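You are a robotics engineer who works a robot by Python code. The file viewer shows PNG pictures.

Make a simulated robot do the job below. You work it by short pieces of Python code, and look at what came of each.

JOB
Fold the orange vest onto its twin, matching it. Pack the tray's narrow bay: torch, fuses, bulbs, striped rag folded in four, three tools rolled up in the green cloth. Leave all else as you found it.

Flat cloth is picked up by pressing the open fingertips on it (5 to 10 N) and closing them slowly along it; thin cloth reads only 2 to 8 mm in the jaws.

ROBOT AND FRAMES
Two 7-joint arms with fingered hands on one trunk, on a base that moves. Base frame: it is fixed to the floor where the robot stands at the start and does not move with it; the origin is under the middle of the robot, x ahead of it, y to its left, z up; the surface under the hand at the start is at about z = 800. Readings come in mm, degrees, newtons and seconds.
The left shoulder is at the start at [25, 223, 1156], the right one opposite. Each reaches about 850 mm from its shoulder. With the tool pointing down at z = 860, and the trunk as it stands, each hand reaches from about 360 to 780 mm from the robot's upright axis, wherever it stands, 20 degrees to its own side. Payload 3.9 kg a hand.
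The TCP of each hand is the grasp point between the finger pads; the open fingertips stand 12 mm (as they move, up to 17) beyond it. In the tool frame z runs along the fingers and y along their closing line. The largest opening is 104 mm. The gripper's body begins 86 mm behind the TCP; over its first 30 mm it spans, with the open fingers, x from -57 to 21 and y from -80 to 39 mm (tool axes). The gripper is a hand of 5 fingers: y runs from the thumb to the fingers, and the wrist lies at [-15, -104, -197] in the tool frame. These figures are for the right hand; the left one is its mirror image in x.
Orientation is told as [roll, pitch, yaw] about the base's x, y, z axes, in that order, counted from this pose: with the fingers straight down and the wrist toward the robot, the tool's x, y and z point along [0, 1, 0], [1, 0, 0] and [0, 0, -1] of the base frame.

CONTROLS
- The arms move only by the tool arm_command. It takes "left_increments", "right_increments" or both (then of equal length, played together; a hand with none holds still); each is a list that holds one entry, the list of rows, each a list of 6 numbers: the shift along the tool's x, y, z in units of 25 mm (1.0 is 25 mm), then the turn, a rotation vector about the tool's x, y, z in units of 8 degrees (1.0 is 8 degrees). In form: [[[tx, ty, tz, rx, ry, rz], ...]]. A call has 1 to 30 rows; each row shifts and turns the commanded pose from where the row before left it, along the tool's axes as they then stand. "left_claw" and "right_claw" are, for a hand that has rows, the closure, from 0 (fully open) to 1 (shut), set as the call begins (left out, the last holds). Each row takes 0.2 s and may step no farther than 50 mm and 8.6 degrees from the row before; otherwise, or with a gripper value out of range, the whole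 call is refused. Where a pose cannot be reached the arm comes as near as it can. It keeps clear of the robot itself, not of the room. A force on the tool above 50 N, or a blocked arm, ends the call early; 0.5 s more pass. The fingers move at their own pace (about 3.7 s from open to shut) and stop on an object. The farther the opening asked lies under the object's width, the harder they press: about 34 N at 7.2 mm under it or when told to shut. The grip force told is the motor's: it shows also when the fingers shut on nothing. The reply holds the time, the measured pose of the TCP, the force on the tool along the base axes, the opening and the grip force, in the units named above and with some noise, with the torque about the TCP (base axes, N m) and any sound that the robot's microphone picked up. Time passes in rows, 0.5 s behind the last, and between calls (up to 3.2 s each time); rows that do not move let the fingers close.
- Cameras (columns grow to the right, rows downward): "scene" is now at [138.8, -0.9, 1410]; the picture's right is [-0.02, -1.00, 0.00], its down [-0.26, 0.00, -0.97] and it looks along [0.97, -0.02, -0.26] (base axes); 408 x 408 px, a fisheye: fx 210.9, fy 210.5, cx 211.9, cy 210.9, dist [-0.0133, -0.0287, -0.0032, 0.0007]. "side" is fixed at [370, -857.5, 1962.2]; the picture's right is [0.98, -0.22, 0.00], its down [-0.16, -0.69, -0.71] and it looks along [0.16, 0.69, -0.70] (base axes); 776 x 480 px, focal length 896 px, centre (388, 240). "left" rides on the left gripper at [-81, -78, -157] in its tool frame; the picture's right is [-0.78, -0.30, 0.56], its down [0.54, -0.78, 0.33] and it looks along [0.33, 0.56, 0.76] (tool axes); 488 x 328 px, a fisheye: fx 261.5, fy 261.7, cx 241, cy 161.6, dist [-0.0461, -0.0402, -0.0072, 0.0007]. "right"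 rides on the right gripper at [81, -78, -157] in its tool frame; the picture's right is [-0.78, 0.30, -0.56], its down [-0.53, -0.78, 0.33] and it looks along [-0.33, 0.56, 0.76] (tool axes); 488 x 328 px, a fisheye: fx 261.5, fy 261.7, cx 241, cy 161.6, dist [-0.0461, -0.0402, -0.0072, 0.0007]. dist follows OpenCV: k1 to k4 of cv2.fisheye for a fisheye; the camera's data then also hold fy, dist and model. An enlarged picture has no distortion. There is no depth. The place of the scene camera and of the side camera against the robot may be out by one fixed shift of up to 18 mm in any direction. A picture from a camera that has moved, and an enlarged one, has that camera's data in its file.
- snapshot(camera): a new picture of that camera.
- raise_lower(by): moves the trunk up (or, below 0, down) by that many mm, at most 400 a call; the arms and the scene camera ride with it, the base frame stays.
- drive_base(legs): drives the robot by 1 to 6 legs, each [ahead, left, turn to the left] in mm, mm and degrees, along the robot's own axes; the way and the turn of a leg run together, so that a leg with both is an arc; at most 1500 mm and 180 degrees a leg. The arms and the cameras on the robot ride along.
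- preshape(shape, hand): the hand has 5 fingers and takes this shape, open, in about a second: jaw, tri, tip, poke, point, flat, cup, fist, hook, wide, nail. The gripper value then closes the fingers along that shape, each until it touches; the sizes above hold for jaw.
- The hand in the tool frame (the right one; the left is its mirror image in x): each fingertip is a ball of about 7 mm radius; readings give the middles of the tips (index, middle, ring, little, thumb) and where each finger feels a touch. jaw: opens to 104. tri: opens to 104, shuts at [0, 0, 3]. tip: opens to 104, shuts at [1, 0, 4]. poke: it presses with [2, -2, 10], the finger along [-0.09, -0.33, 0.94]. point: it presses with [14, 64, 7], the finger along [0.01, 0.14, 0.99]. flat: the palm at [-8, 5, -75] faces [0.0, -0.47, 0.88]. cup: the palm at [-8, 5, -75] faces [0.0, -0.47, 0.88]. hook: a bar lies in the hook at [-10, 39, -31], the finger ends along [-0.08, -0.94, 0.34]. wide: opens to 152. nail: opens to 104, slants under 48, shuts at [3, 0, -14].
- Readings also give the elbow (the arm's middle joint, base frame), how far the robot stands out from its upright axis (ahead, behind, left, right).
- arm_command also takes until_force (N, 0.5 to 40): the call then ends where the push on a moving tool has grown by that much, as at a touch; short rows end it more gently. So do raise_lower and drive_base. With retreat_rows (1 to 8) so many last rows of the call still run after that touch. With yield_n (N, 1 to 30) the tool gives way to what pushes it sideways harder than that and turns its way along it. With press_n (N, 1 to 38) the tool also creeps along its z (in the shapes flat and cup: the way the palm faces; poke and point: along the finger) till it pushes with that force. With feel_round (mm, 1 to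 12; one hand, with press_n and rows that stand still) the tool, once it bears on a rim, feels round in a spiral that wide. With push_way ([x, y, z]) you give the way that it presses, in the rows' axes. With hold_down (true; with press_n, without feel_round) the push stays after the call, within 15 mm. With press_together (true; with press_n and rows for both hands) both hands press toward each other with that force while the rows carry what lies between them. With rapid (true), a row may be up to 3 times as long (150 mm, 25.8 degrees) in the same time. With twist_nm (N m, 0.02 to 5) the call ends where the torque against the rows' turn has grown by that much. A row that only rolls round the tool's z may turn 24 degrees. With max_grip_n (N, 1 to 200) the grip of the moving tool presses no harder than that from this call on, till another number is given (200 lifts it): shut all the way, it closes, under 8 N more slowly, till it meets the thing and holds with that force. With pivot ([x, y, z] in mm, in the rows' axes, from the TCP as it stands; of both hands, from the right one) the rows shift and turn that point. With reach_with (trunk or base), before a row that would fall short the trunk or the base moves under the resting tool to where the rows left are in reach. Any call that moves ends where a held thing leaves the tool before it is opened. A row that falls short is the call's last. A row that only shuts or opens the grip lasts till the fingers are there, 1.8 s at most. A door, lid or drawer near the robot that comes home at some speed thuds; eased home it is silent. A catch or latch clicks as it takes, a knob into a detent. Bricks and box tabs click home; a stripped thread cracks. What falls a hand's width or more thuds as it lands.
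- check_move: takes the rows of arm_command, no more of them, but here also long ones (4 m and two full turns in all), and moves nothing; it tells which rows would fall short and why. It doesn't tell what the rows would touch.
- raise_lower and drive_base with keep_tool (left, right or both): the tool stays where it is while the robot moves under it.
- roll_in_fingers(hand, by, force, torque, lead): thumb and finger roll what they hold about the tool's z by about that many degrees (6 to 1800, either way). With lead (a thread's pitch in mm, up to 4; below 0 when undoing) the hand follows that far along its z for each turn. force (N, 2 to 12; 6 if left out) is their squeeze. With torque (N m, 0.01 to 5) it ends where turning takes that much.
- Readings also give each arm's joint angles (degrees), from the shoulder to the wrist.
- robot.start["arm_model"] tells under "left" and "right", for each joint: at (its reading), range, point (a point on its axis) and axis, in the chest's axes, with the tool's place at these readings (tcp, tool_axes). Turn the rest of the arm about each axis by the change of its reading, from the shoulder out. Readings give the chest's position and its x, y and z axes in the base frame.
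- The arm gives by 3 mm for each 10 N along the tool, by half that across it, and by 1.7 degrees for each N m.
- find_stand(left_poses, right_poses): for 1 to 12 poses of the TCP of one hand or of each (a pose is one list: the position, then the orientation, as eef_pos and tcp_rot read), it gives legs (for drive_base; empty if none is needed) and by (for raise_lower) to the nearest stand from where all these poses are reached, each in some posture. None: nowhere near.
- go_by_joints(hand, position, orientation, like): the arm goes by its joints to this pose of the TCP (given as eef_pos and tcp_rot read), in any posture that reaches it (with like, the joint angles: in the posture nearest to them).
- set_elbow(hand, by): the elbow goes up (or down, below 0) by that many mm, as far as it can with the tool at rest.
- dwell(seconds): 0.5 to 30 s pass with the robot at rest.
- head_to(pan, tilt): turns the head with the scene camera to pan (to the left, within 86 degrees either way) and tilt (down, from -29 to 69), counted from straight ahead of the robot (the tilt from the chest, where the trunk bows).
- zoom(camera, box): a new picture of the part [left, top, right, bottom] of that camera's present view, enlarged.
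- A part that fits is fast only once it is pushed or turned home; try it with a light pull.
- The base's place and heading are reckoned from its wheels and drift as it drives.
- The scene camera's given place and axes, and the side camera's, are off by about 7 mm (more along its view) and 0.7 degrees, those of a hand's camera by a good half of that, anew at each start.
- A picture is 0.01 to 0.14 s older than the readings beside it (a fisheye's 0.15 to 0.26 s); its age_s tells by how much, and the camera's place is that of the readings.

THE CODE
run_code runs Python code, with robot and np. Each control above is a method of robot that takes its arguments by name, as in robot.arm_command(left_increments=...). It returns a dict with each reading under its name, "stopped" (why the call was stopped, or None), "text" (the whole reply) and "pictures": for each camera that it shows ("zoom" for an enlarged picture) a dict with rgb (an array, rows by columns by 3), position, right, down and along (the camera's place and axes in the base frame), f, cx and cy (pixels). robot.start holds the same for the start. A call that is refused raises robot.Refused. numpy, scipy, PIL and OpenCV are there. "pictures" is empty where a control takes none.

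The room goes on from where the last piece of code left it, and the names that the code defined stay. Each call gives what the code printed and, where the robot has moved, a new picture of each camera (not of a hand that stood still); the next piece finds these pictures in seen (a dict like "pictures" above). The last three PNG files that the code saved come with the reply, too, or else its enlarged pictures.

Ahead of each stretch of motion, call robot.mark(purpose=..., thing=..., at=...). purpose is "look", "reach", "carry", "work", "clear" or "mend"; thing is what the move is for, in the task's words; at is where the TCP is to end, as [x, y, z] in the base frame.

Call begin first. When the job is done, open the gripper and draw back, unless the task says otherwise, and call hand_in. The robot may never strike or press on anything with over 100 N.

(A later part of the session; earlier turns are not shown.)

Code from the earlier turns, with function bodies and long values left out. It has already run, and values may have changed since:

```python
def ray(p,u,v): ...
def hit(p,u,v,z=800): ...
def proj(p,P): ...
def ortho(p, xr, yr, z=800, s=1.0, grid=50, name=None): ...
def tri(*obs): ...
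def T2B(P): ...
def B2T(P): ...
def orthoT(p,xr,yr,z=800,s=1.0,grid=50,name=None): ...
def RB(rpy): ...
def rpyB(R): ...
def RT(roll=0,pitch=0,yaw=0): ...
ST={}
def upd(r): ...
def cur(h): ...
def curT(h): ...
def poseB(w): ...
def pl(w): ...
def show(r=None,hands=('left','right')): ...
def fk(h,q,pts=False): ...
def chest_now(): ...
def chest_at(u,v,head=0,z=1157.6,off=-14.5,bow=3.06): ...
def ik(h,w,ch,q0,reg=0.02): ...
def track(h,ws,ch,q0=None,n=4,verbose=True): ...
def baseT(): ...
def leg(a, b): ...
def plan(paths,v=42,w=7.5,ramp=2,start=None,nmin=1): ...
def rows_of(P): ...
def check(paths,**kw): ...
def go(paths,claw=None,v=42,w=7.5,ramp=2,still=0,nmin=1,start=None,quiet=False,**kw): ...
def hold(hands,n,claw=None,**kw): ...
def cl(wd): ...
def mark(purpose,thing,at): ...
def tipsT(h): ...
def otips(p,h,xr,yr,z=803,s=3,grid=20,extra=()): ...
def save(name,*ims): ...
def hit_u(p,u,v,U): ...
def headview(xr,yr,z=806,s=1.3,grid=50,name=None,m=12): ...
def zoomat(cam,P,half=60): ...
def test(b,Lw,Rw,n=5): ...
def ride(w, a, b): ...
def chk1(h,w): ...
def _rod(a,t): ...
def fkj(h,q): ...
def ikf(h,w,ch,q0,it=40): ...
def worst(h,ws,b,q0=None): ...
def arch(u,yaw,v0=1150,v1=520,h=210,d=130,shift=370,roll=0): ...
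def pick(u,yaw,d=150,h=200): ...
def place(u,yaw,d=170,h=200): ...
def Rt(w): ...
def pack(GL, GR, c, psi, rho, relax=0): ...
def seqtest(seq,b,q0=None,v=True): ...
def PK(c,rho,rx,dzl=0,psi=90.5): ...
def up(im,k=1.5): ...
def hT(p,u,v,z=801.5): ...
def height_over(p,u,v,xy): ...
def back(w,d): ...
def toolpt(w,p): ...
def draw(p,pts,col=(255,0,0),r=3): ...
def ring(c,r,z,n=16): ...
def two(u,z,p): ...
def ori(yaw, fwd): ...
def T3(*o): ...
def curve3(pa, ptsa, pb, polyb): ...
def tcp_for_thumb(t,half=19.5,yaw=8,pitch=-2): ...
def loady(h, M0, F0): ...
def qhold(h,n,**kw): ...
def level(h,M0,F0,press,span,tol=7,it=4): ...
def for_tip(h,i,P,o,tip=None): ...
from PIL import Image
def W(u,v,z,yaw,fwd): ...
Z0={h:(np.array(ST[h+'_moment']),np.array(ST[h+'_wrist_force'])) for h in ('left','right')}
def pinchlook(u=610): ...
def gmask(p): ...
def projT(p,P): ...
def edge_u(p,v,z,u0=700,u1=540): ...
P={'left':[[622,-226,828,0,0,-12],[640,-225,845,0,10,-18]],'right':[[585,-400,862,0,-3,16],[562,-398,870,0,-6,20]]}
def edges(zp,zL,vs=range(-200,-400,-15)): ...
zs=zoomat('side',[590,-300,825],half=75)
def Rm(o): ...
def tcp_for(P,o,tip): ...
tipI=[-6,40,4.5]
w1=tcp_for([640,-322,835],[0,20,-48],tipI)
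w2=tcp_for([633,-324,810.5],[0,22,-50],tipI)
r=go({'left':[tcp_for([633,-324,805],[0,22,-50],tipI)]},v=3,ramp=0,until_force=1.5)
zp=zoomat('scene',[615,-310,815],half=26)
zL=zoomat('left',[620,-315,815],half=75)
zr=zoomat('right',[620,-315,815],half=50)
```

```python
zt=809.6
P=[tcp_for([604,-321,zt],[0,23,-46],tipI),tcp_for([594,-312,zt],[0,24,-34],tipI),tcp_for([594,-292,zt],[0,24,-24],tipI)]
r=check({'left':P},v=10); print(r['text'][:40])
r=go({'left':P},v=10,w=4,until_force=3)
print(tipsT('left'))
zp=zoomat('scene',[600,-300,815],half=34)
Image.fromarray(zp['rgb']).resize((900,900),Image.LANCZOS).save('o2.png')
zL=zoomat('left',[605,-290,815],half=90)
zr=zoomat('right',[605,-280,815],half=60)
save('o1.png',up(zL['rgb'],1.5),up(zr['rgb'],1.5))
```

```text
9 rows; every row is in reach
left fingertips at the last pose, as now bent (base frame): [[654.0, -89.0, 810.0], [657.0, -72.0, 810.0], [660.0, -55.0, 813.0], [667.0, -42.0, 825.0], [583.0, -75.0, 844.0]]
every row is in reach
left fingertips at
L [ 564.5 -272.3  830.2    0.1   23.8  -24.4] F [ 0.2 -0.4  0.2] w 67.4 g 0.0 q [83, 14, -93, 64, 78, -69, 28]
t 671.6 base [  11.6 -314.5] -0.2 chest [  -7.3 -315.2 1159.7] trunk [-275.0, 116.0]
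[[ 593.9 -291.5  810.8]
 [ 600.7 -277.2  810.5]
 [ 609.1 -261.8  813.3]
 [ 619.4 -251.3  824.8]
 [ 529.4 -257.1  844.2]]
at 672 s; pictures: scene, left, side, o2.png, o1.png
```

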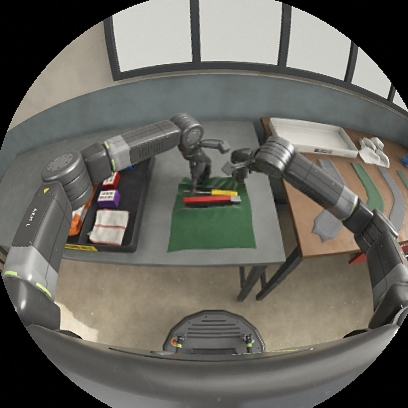

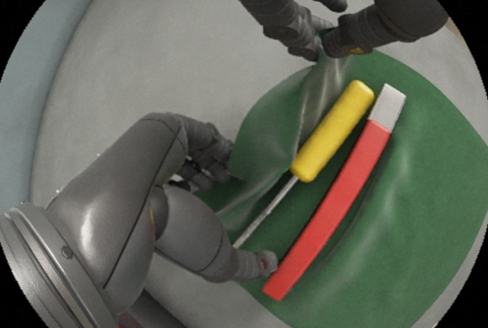

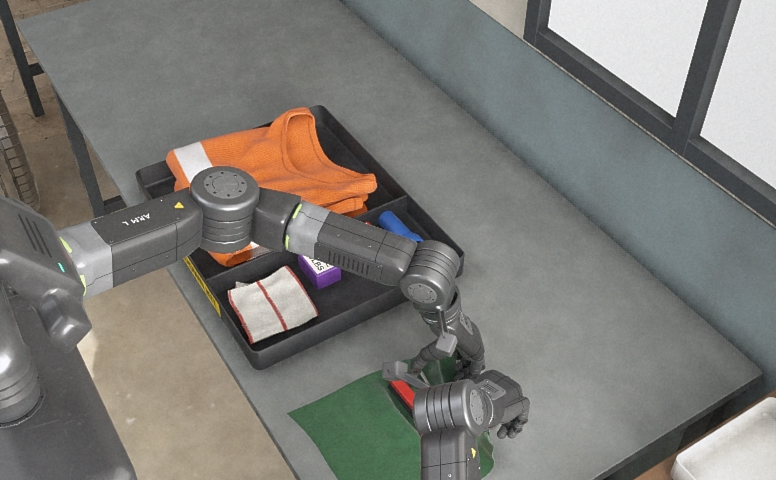

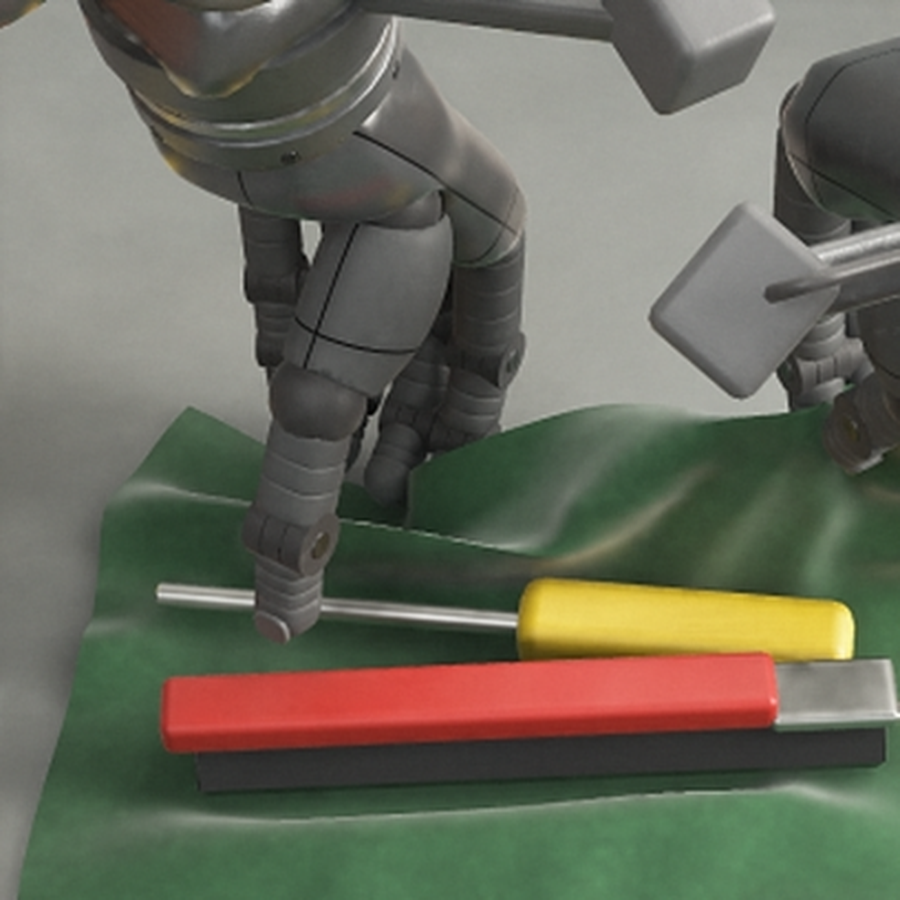

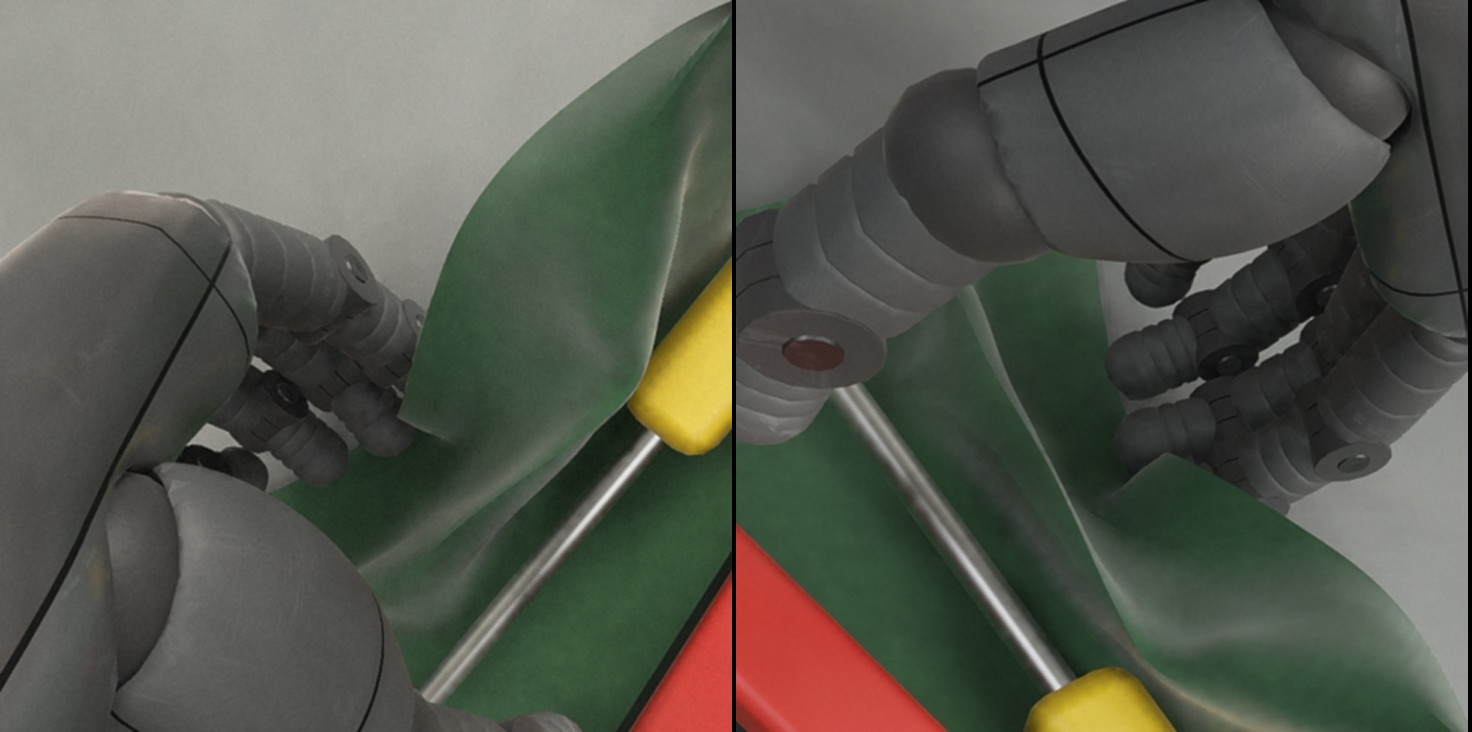

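```python
P=[tcp_for([592,-293,809],[0,24,-45],tipI),tcp_for([590,-290,808.6],[0,24,-70],tipI)]
r=check({'left':P},v=10); print(r['text'][:40])
r=go({'left':P},v=12,w=6,until_force=3)
print(tipsT('left'))
def scooplook(u,v):
    zp=zoomat('scene',[u,v,815],half=34)
    Image.fromarray(zp['rgb']).resize((900,900),Image.LANCZOS).save('o2.png')
    zL=zoomat('left',[u,v,815],half=90)
    zr=zoomat('right',[u,v+10,815],half=55)
    save('o1.png',up(zL['rgb'],1.5),up(zr['rgb'],1.5))
scooplook(600,-280)
```

```text
9 rows; every row is in reach
left fingertips at the last pose, as now bent (base frame): [[651.0, -88.0, 809.0], [664.0, -77.0, 809.0], [678.0, -68.0, 811.0], [693.0, -63.0, 823.0], [610.0, -27.0, 842.0]]
every row is in reach
left fingertips at
L [ 582.5 -255.6  828.5   -0.4   24.1  -69.8] F [ 0.1 -0.4  0.5] w 67.4 g 0.1 q [81, 10, -87, 50, 87, -72, -30]
t 673.9 base [  11.6 -314.5] -0.1 chest [  -7.2 -315.4 1159.7] trunk [-275.0, 116.0]
[[ 589.4 -290.   809. ]
 [ 604.4 -284.8  808.5]
 [ 621.2 -279.8  811.2]
 [ 636.  -279.8  822.6]
 [ 568.6 -220.1  842.7]]
at 674 s; pictures: scene, left, side, o2.png, o1.png
```

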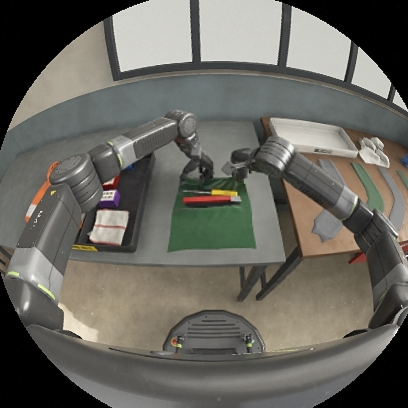

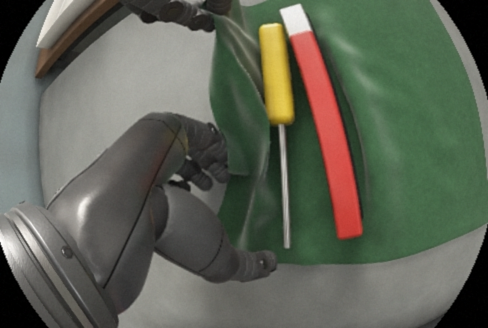

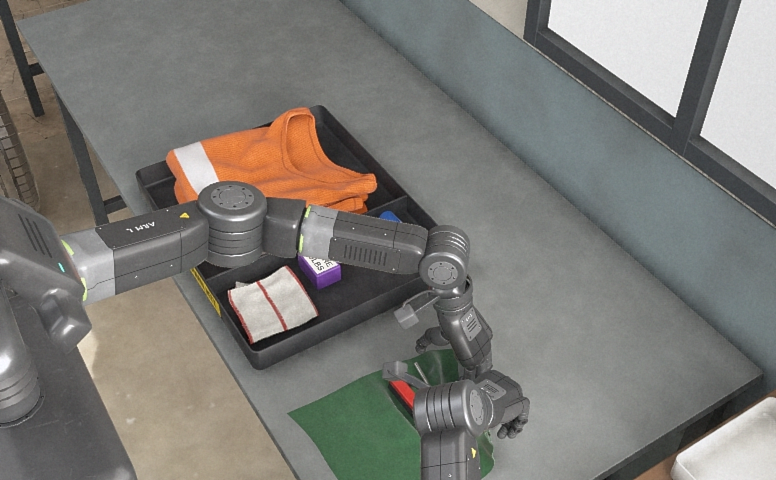

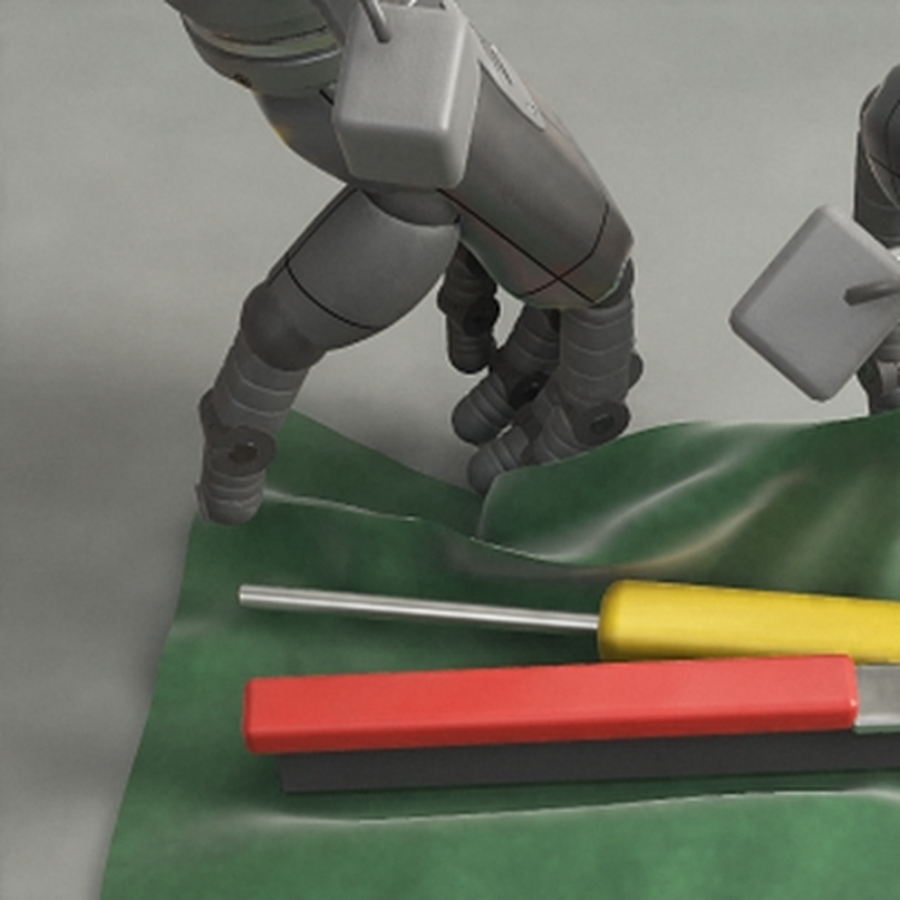

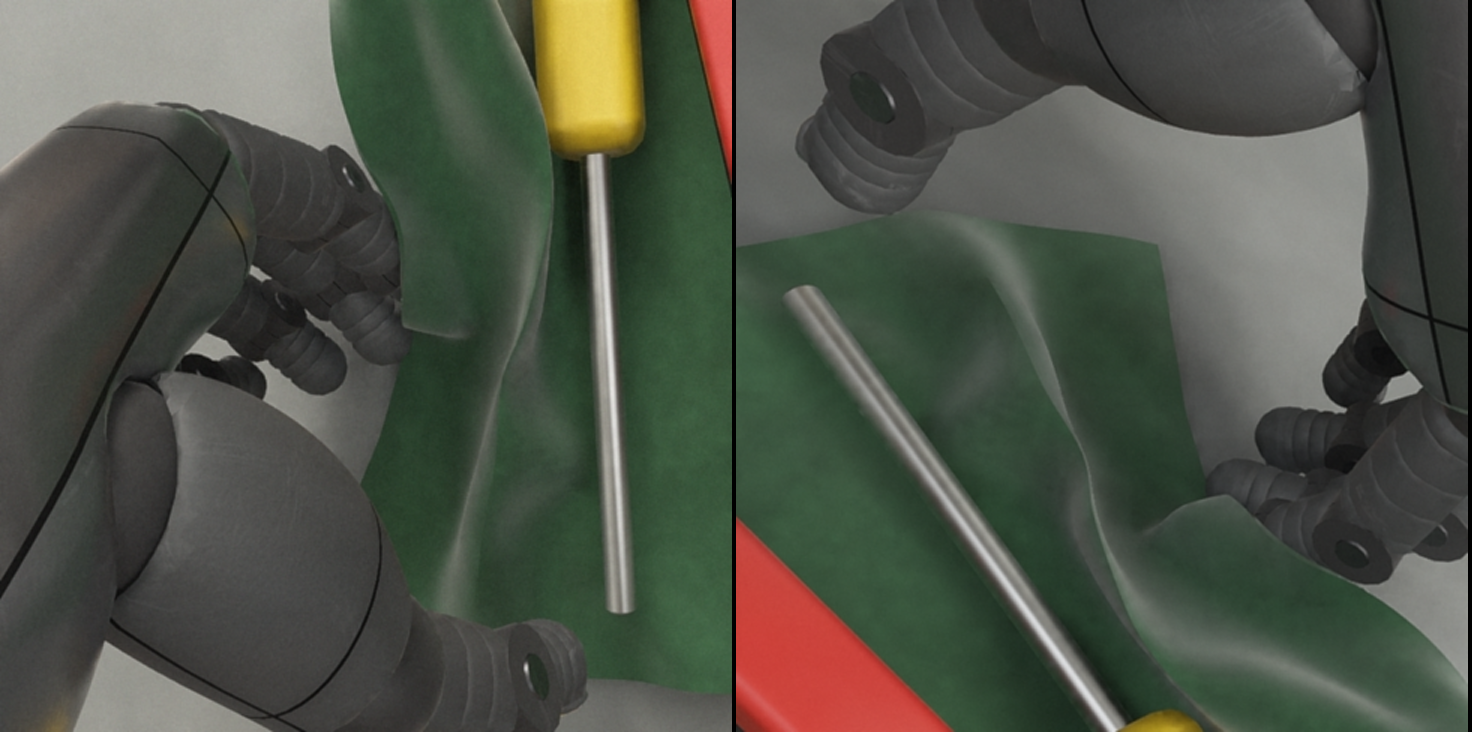

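```python
P=[tcp_for([586,-294,820],[0,24,-76],tipI),tcp_for([582,-288,834],[0,26,-80],tipI),tcp_for([581,-272,838],[0,26,-80],tipI)]
r=check({'left':P},v=10); print(r['text'][:40])
r=go({'left':P},v=9,w=6)
print(tipsT('left'))
scooplook(590,-265)
```

```text
7 rows; every row is in reach
left fingertips at the last pose, as now bent (base frame): [[638.0, -73.0, 838.0], [653.0, -65.0, 839.0], [668.0, -58.0, 841.0], [683.0, -57.0, 853.0], [608.0, -7.0, 875.0]]
every row is in reach
left fingertips at
L [ 581.4 -237.1  859.6    0.4   25.7  -79.9] F [ 0.3 -0.2  0.3] w 67.4 g 0.1 q [84, 13, -88, 54, 90, -76, -40]
t 675.8 base [  11.6 -314.5] -0.2 chest [  -7.3 -315.3 1160.4] trunk [-275.0, 116.0]
[[ 582.1 -271.6  839.1]
 [ 597.8 -269.1  838.8]
 [ 615.2 -267.4  841.6]
 [ 629.7 -270.4  853.1]
 [ 574.1 -200.1  874.9]]
at 676 s; pictures: scene, left, side, o2.png, o1.png
```

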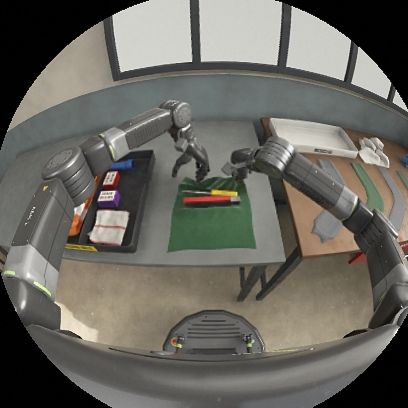

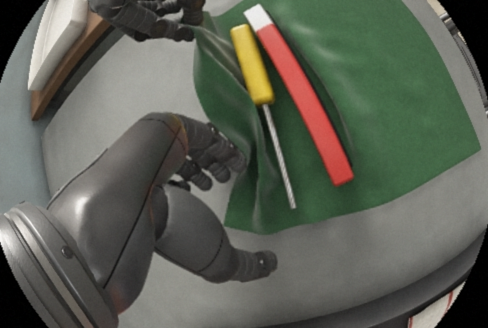

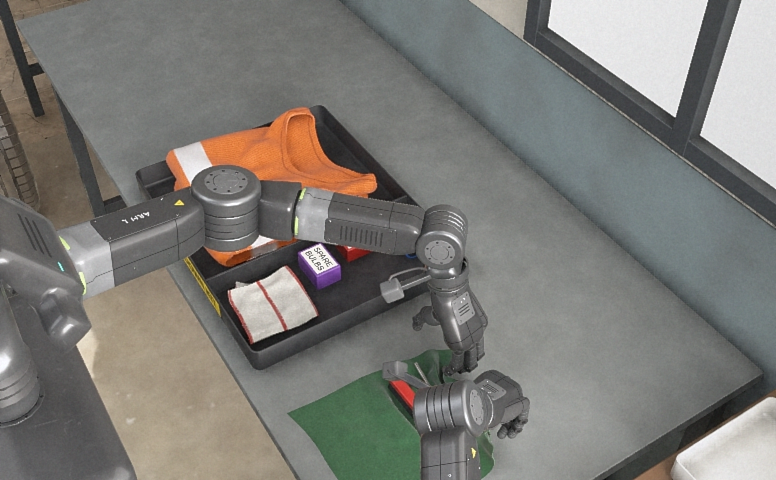

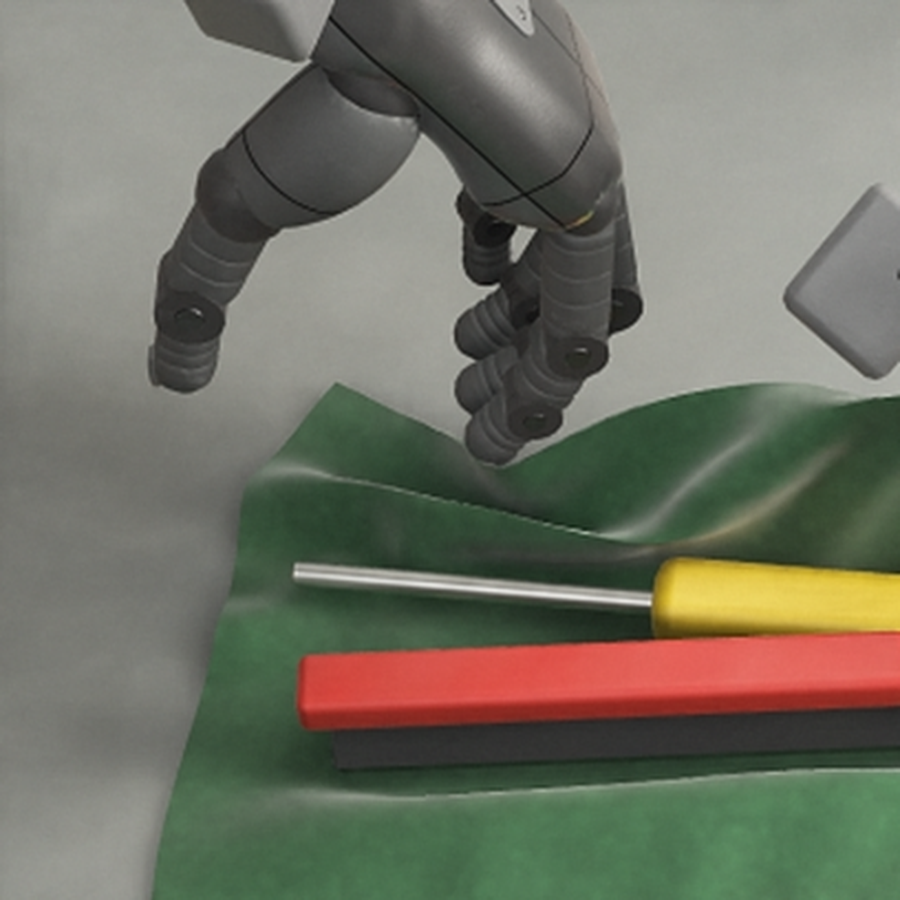

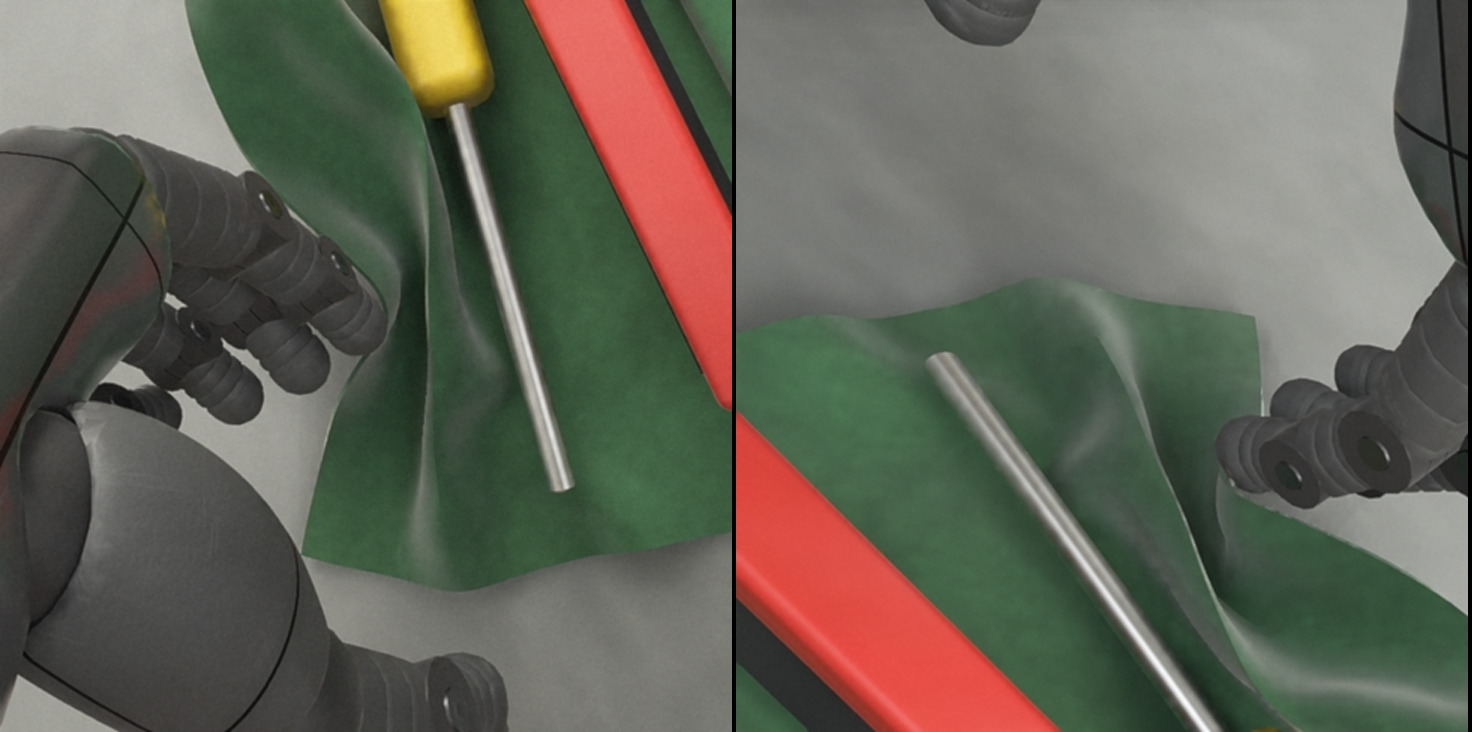

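```python
zp=zoomat('scene',[590,-265,815],half=34)
zL=zoomat('left',[590,-265,815],half=90)
zr=zoomat('right',[590,-255,815],half=55)
k1=408/900; k2=488/732
def tri2(a,b): return T3(a,b)
print('corner',T3((zp,336*k1,383*k1),(zL,303*k2,553*k2)),T3((zr,(1254-736)*k2,317*k2),(zL,303*k2,553*k2)))
print('ridge left end',T3((zp,248*k1,482*k1),(zL,463*k2,591*k2)),T3((zr,(1035-736)*k2,279*k2),(zL,463*k2,591*k2)))
print('shaft tip',T3((zp,294*k1,572*k1),(zL,562*k2,488*k2)),T3((zr,(938-736)*k2,357*k2),(zL,562*k2,488*k2)))
print('index',T3((zp,493*k1,436*k1),(zL,355*k2,322*k2)),T3((zr,(1245-736)*k2,450*k2),(zL,355*k2,322*k2)),tipsT('left')[0])
def curve3(pa,A,pb,B,z0=795,z1=880):
    # for each pixel of polyline A find the height at which it falls on polyline B
    Bd=np.vstack([np.linspace(B[i],B[i+1],40) for i in range(len(B)-1)])
    for a in A:
        zs=np.arange(z0,z1,1.); P=np.array([hT(pa,a[0],a[1],z) for z in zs]); px=projT(pb,P)[:,:2]
        d=np.min(np.linalg.norm(px[:,None]-Bd[None],axis=2),1); i=d.argmin(); print(np.round(P[i],0),round(d[i],1))
A=np.array([[303,553],[318,470],[335,400],[365,360],[388,312],[340,245],[280,190],[235,135],[200,70],[186,5]])*k2
B=np.array([[336,383],[390,408],[450,436],[490,458],[510,464],[560,437],[620,412],[700,391],[770,383],[850,395]])*k1
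print('edge'); curve3(zL,A,zp,B)
A=np.array([[430,560],[423,470],[427,380],[427,280],[425,170],[420,110]])*k2
B=np.array([[270,472],[340,479],[420,492],[500,510],[560,527],[615,540],[660,540]])*k1
print('ridge'); curve3(zL,A,zp,B)
```

```text
corner (array([ 631.5, -225.5,  808.1]), array([1.2, 1.2])) (array([ 637. , -224.2,  800.8]), array([1.4, 1.4]))
ridge left end (array([ 589.3, -205.4,  814.8]), array([1.6, 1.6])) (array([ 595.6, -201.3,  801.3]), array([0.8, 0.8]))
shaft tip (array([ 556.2, -220.8,  816.8]), array([1.1, 1.1])) (array([ 558.7, -219.7,  812. ]), array([1.4, 1.4]))
index (array([ 579. , -272.6,  842.2]), array([1., 1.])) (array([ 580.2, -272.2,  838.5]), array([0.2, 0.2])) [ 582.1 -271.6  839.1]
edge
[ 631. -224.  808.] 3.9
[ 613. -244.  817.] 0.2
[ 599. -258.  823.] 0.2
[ 580. -263.  841.] 0.2
[ 568. -270.  850.] 0.2
[ 574. -288.  846.] 0.2
[ 581. -304.  849.] 0.4
[ 586. -320.  850.] 0.3
[ 586. -336.  853.] 0.3
[ 581. -348.  858.] 0.3
ridge
[ 597. -212.  810.] 0.3
[ 586. -235.  819.] 0.3
[ 573. -254.  829.] 0.3
[ 562. -275.  834.] 0.4
[ 552. -297.  836.] 0.3
[ 547. -308.  839.] 0.0
at 676 s; pictures: 1330_zoom.png, 1332_zoom.png, 1334_zoom.png
```

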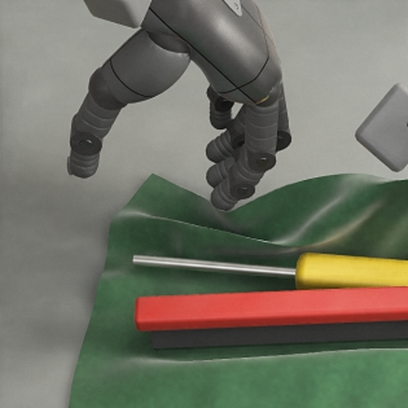

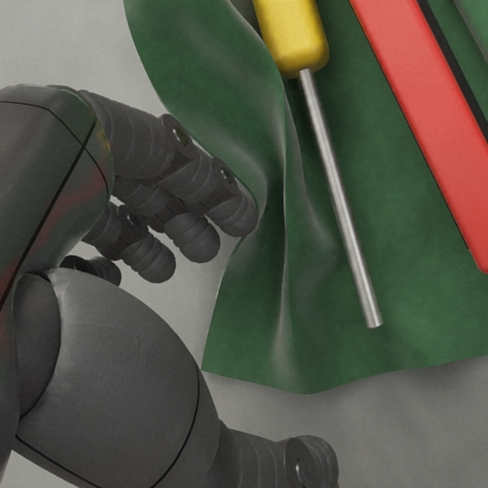

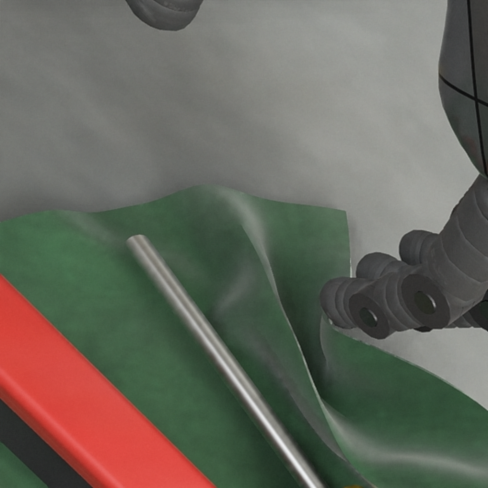

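```python
tipM=[-6,29,4.5]
P=[tcp_for([585,-274,824],[0,26,-68],tipI),tcp_for([585,-272,812],[0,25,-55],tipI),tcp_for([580,-264,810],[0,25,-53],tipI)]
r=check({'left':P},v=10); print(r['text'][:40])
r=go({'left':P},v=9,w=6)
print(tipsT('left'))
scooplook(590,-255)
```

```text
7 rows; every row is in reach
left fingertips at the last pose, as now bent (base frame): [[634.0, -66.0, 810.0], [643.0, -52.0, 810.0], [654.0, -39.0, 813.0], [667.0, -31.0, 825.0], [577.0, -20.0, 846.0]]
every row is in reach
left fingertips at
L [ 563.9 -232.3  831.    -0.3   25.4  -53.3] F [ 0.5 -0.5  0.1] w 67.4 g 0.1 q [82, 17, -91, 62, 85, -70, -8]
t 678.0 base [  11.6 -314.5] -0.2 chest [  -7.3 -315.  1160.1] trunk [-275.0, 116.0]
[[ 580.  -263.   810.7]
 [ 592.9 -253.7  810.3]
 [ 607.7 -244.2  812.9]
 [ 622.  -240.2  824.2]
 [ 540.8 -202.5  846.1]]
at 678 s; pictures: scene, left, side, o2.png, o1.png
```

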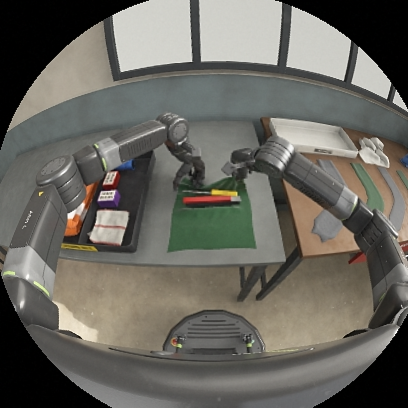

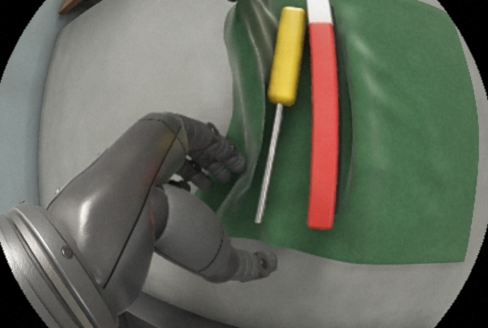

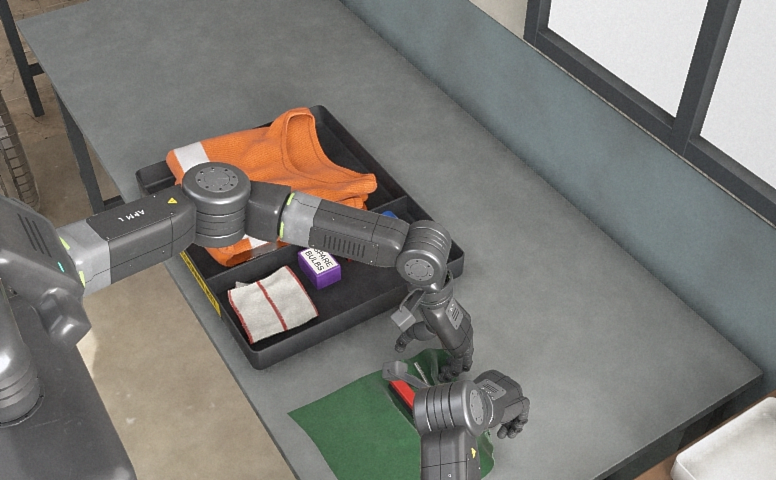

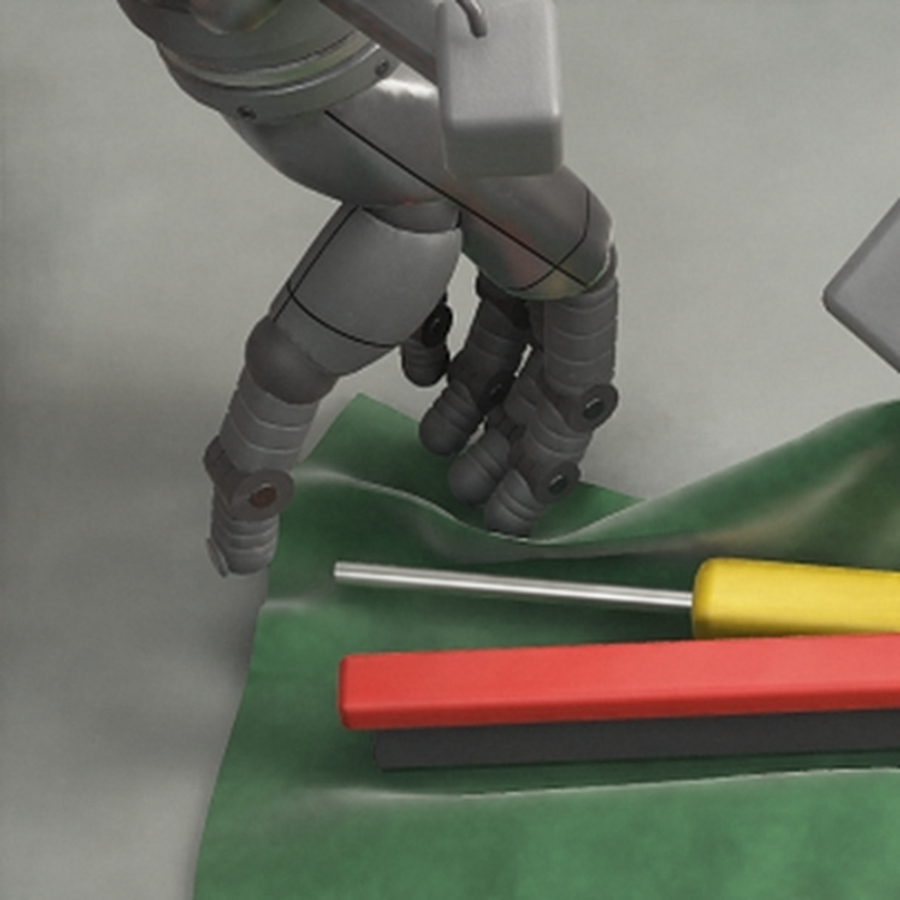

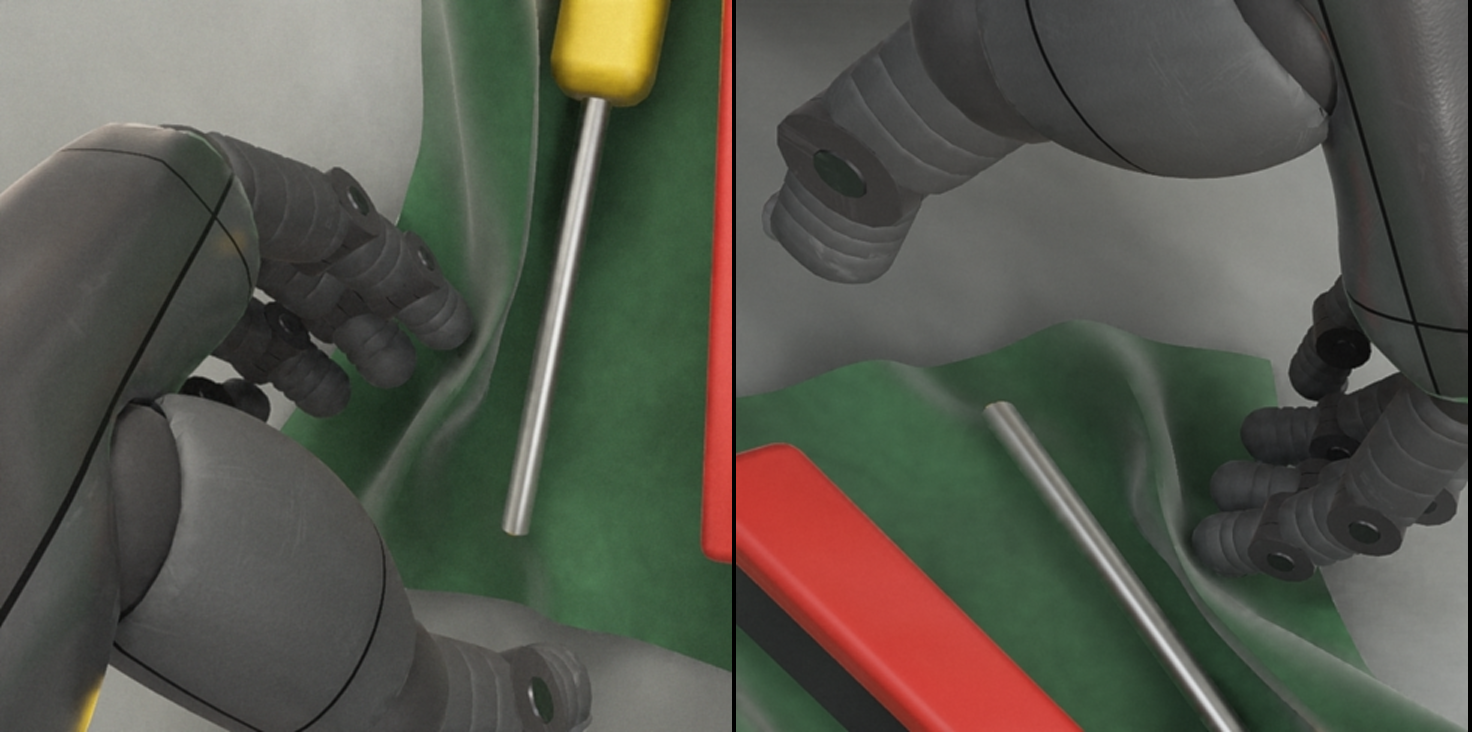

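```python
mark('mend','green cloth',[608,-226,812])
P={'left':[[572,-230,850,0,18,-62],[598,-226,842,0,4,-95],[606,-226,830,0,-1,-104]],'right':[[570,-397,866,0,-5,19],[582,-395,856,0,-3,16],[588,-394,849,0,-2,14]]}
r=check(P,v=20); print(r['text'][:40])
r=go(P,claw={'left':cl(44)},v=20)
zl=zoomat('left',[605,-235,803],half=110)
a=otips(zl,'left',(520,680),(-320,-160),z=803,s=4,grid=20)
zr=zoomat('right',[605,-235,808],half=55)
save('o1.png',a,up(zr['rgb'],640/488))
zp=zoomat('scene',[590,-265,815],half=34)
Image.fromarray(zp['rgb']).resize((900,900),Image.LANCZOS).save('o2.png')
```

```text
10 rows; every row is in reach
left fingertips at the last pose, as now bent (base frame): [[644.0, -63.0, 827.0], [661.0, -62.0, 827.0], [678.0, -60.0, 830.0], [692.0, -59.0, 843.0], [644.0, 18.0, 827.0]]
right fingertips at the last pose, as now bent (base frame): [[687.0, -175.0, 843.0], [691.0, -189.0, 845.0], [697.0, -210.0, 848.0], [706.0, -221.0, 861.0], [679.0, -184.0, 849.0]]
every row is in reach
left fingertips at
L [ 606.4 -226.9  830.2   -0.    -0.6 -103.7] F [ 0.3 -0.2  0.3] w 42.3 g 0.2 q [78, 6, -71, 20, 107, -84, -96]
R [ 587.8 -393.6  848.9    0.    -2.2   14.1] F [-0.2 -0.2  0.3] w 0.0 g 34.1 q [60, 26, -62, 89, 34, -70, 42]
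t 681.2 base [  11.6 -314.5] -0.2 chest [  -7.1 -314.9 1160.1] trunk [-275.0, 116.0]
at 681 s; pictures: scene, right, left, side, o1.png, o2.png
```

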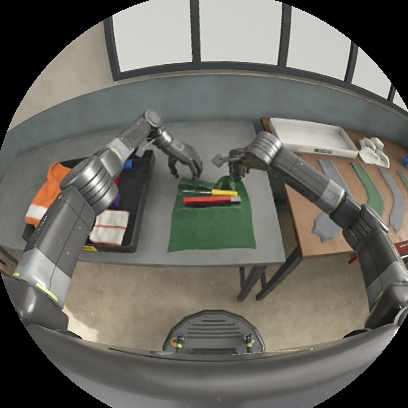

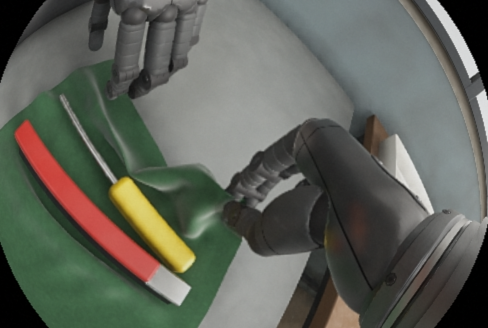

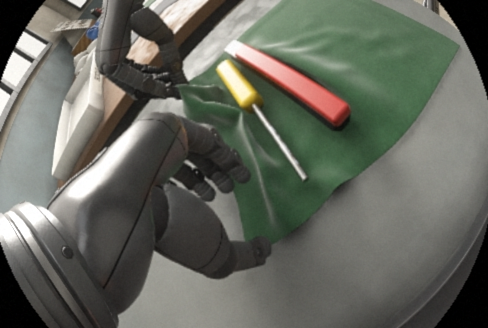

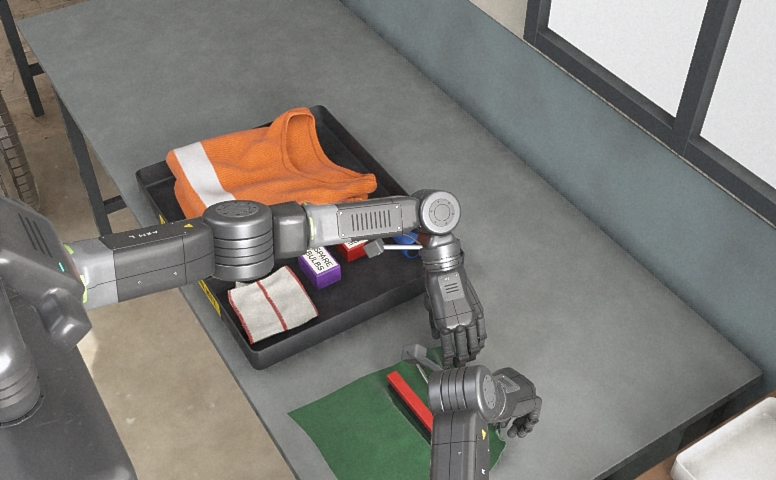

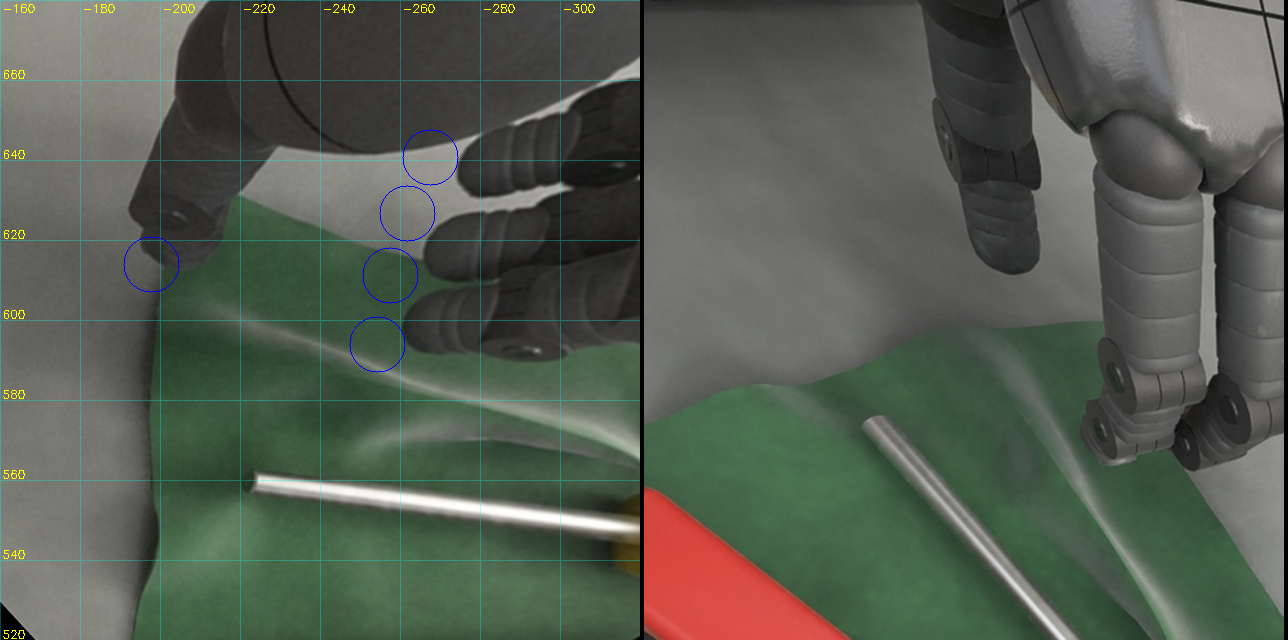

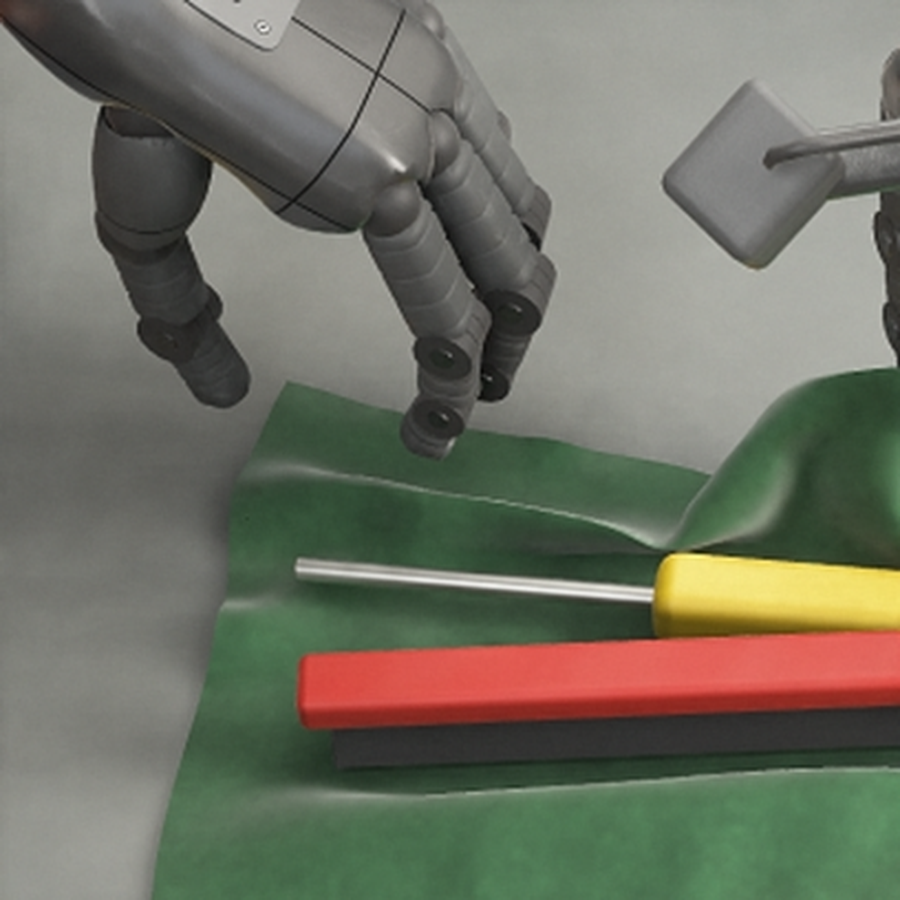

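```python
Z0['left']=(np.array(ST['left_moment']),np.array(ST['left_wrist_force']))
r=check({'left':[[605,-225,808,0,-1,-101]]}); print(r['text'][:60])
r=go({'left':[[605,-225,817,0,-1.2,-101]]},v=8,quiet=True)
r=hold(['left'],5,press_n=9)
print(np.round(loady('left',*Z0['left']),1))
level('left',*Z0['left'],9,57)
print(curT('left'),tipsT('left'))
def look1(u,v):
    zl=zoomat('left',[u,v,806],half=70); zr=zoomat('right',[u,v,808],half=40)
    save('o1.png',up(zl['rgb'],1.4),up(zr['rgb'],1.4))
    zp=zoomat('scene',[u,v,812],half=22)
    Image.fromarray(zp['rgb']).resize((800,800),Image.LANCZOS).save('o2.png')
look1(605,-225)
```

```text
2 rows; every row is in reach
left fingertips at the last pose, as now bent (base frame): [[643.0, -51.0, 805.0], [660.0, -49.0, 805.0], [677.0, -47.0, 809.0], [692.0, -47.0, 821.0], [641.0, 8.0, 804.0]]
every row is in reach
left fingertips at the last pose, as n
L [ 605.8 -225.8  811.6    0.1   -1.  -101.5] F [-0.3  0.5  8.8] w 43.2 g 0.0 q [76, 6, -70, 18, 107, -81, -96]
t 683.4 base [  11.6 -314.5] -0.1 chest [  -8.3 -315.1 1160.2] trunk [-275.0, 116.0]
[-20.1   8.5]
  pitch -1.0 z 811.6 load at -20 mm, 8.5 N tips [808.3 808.5 808.5]
  pitch -0.5 z 811.2 load at -16 mm, 8.2 N tips [808.1 807.3 807.8]
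  pitch -0.4 z 811.5 load at 28 mm, 8.2 N tips [807.4 807.9 808.3]
  pitch -1.0 z 811.7 load at -19 mm, 9.2 N tips [807.8 808.3 807.7]
  pitch -0.5 load at -11 mm, 7.4 N
[ 605.6 -226.7  811.4    0.3   -0.5 -101.1] [[ 593.5 -253.5  807.7]
 [ 610.6 -257.7  807.2]
 [ 627.2 -260.7  811. ]
 [ 641.5 -265.8  823.9]
 [ 611.4 -197.2  807.6]]
at 687 s; pictures: scene, left, side, o1.png, o2.png
```

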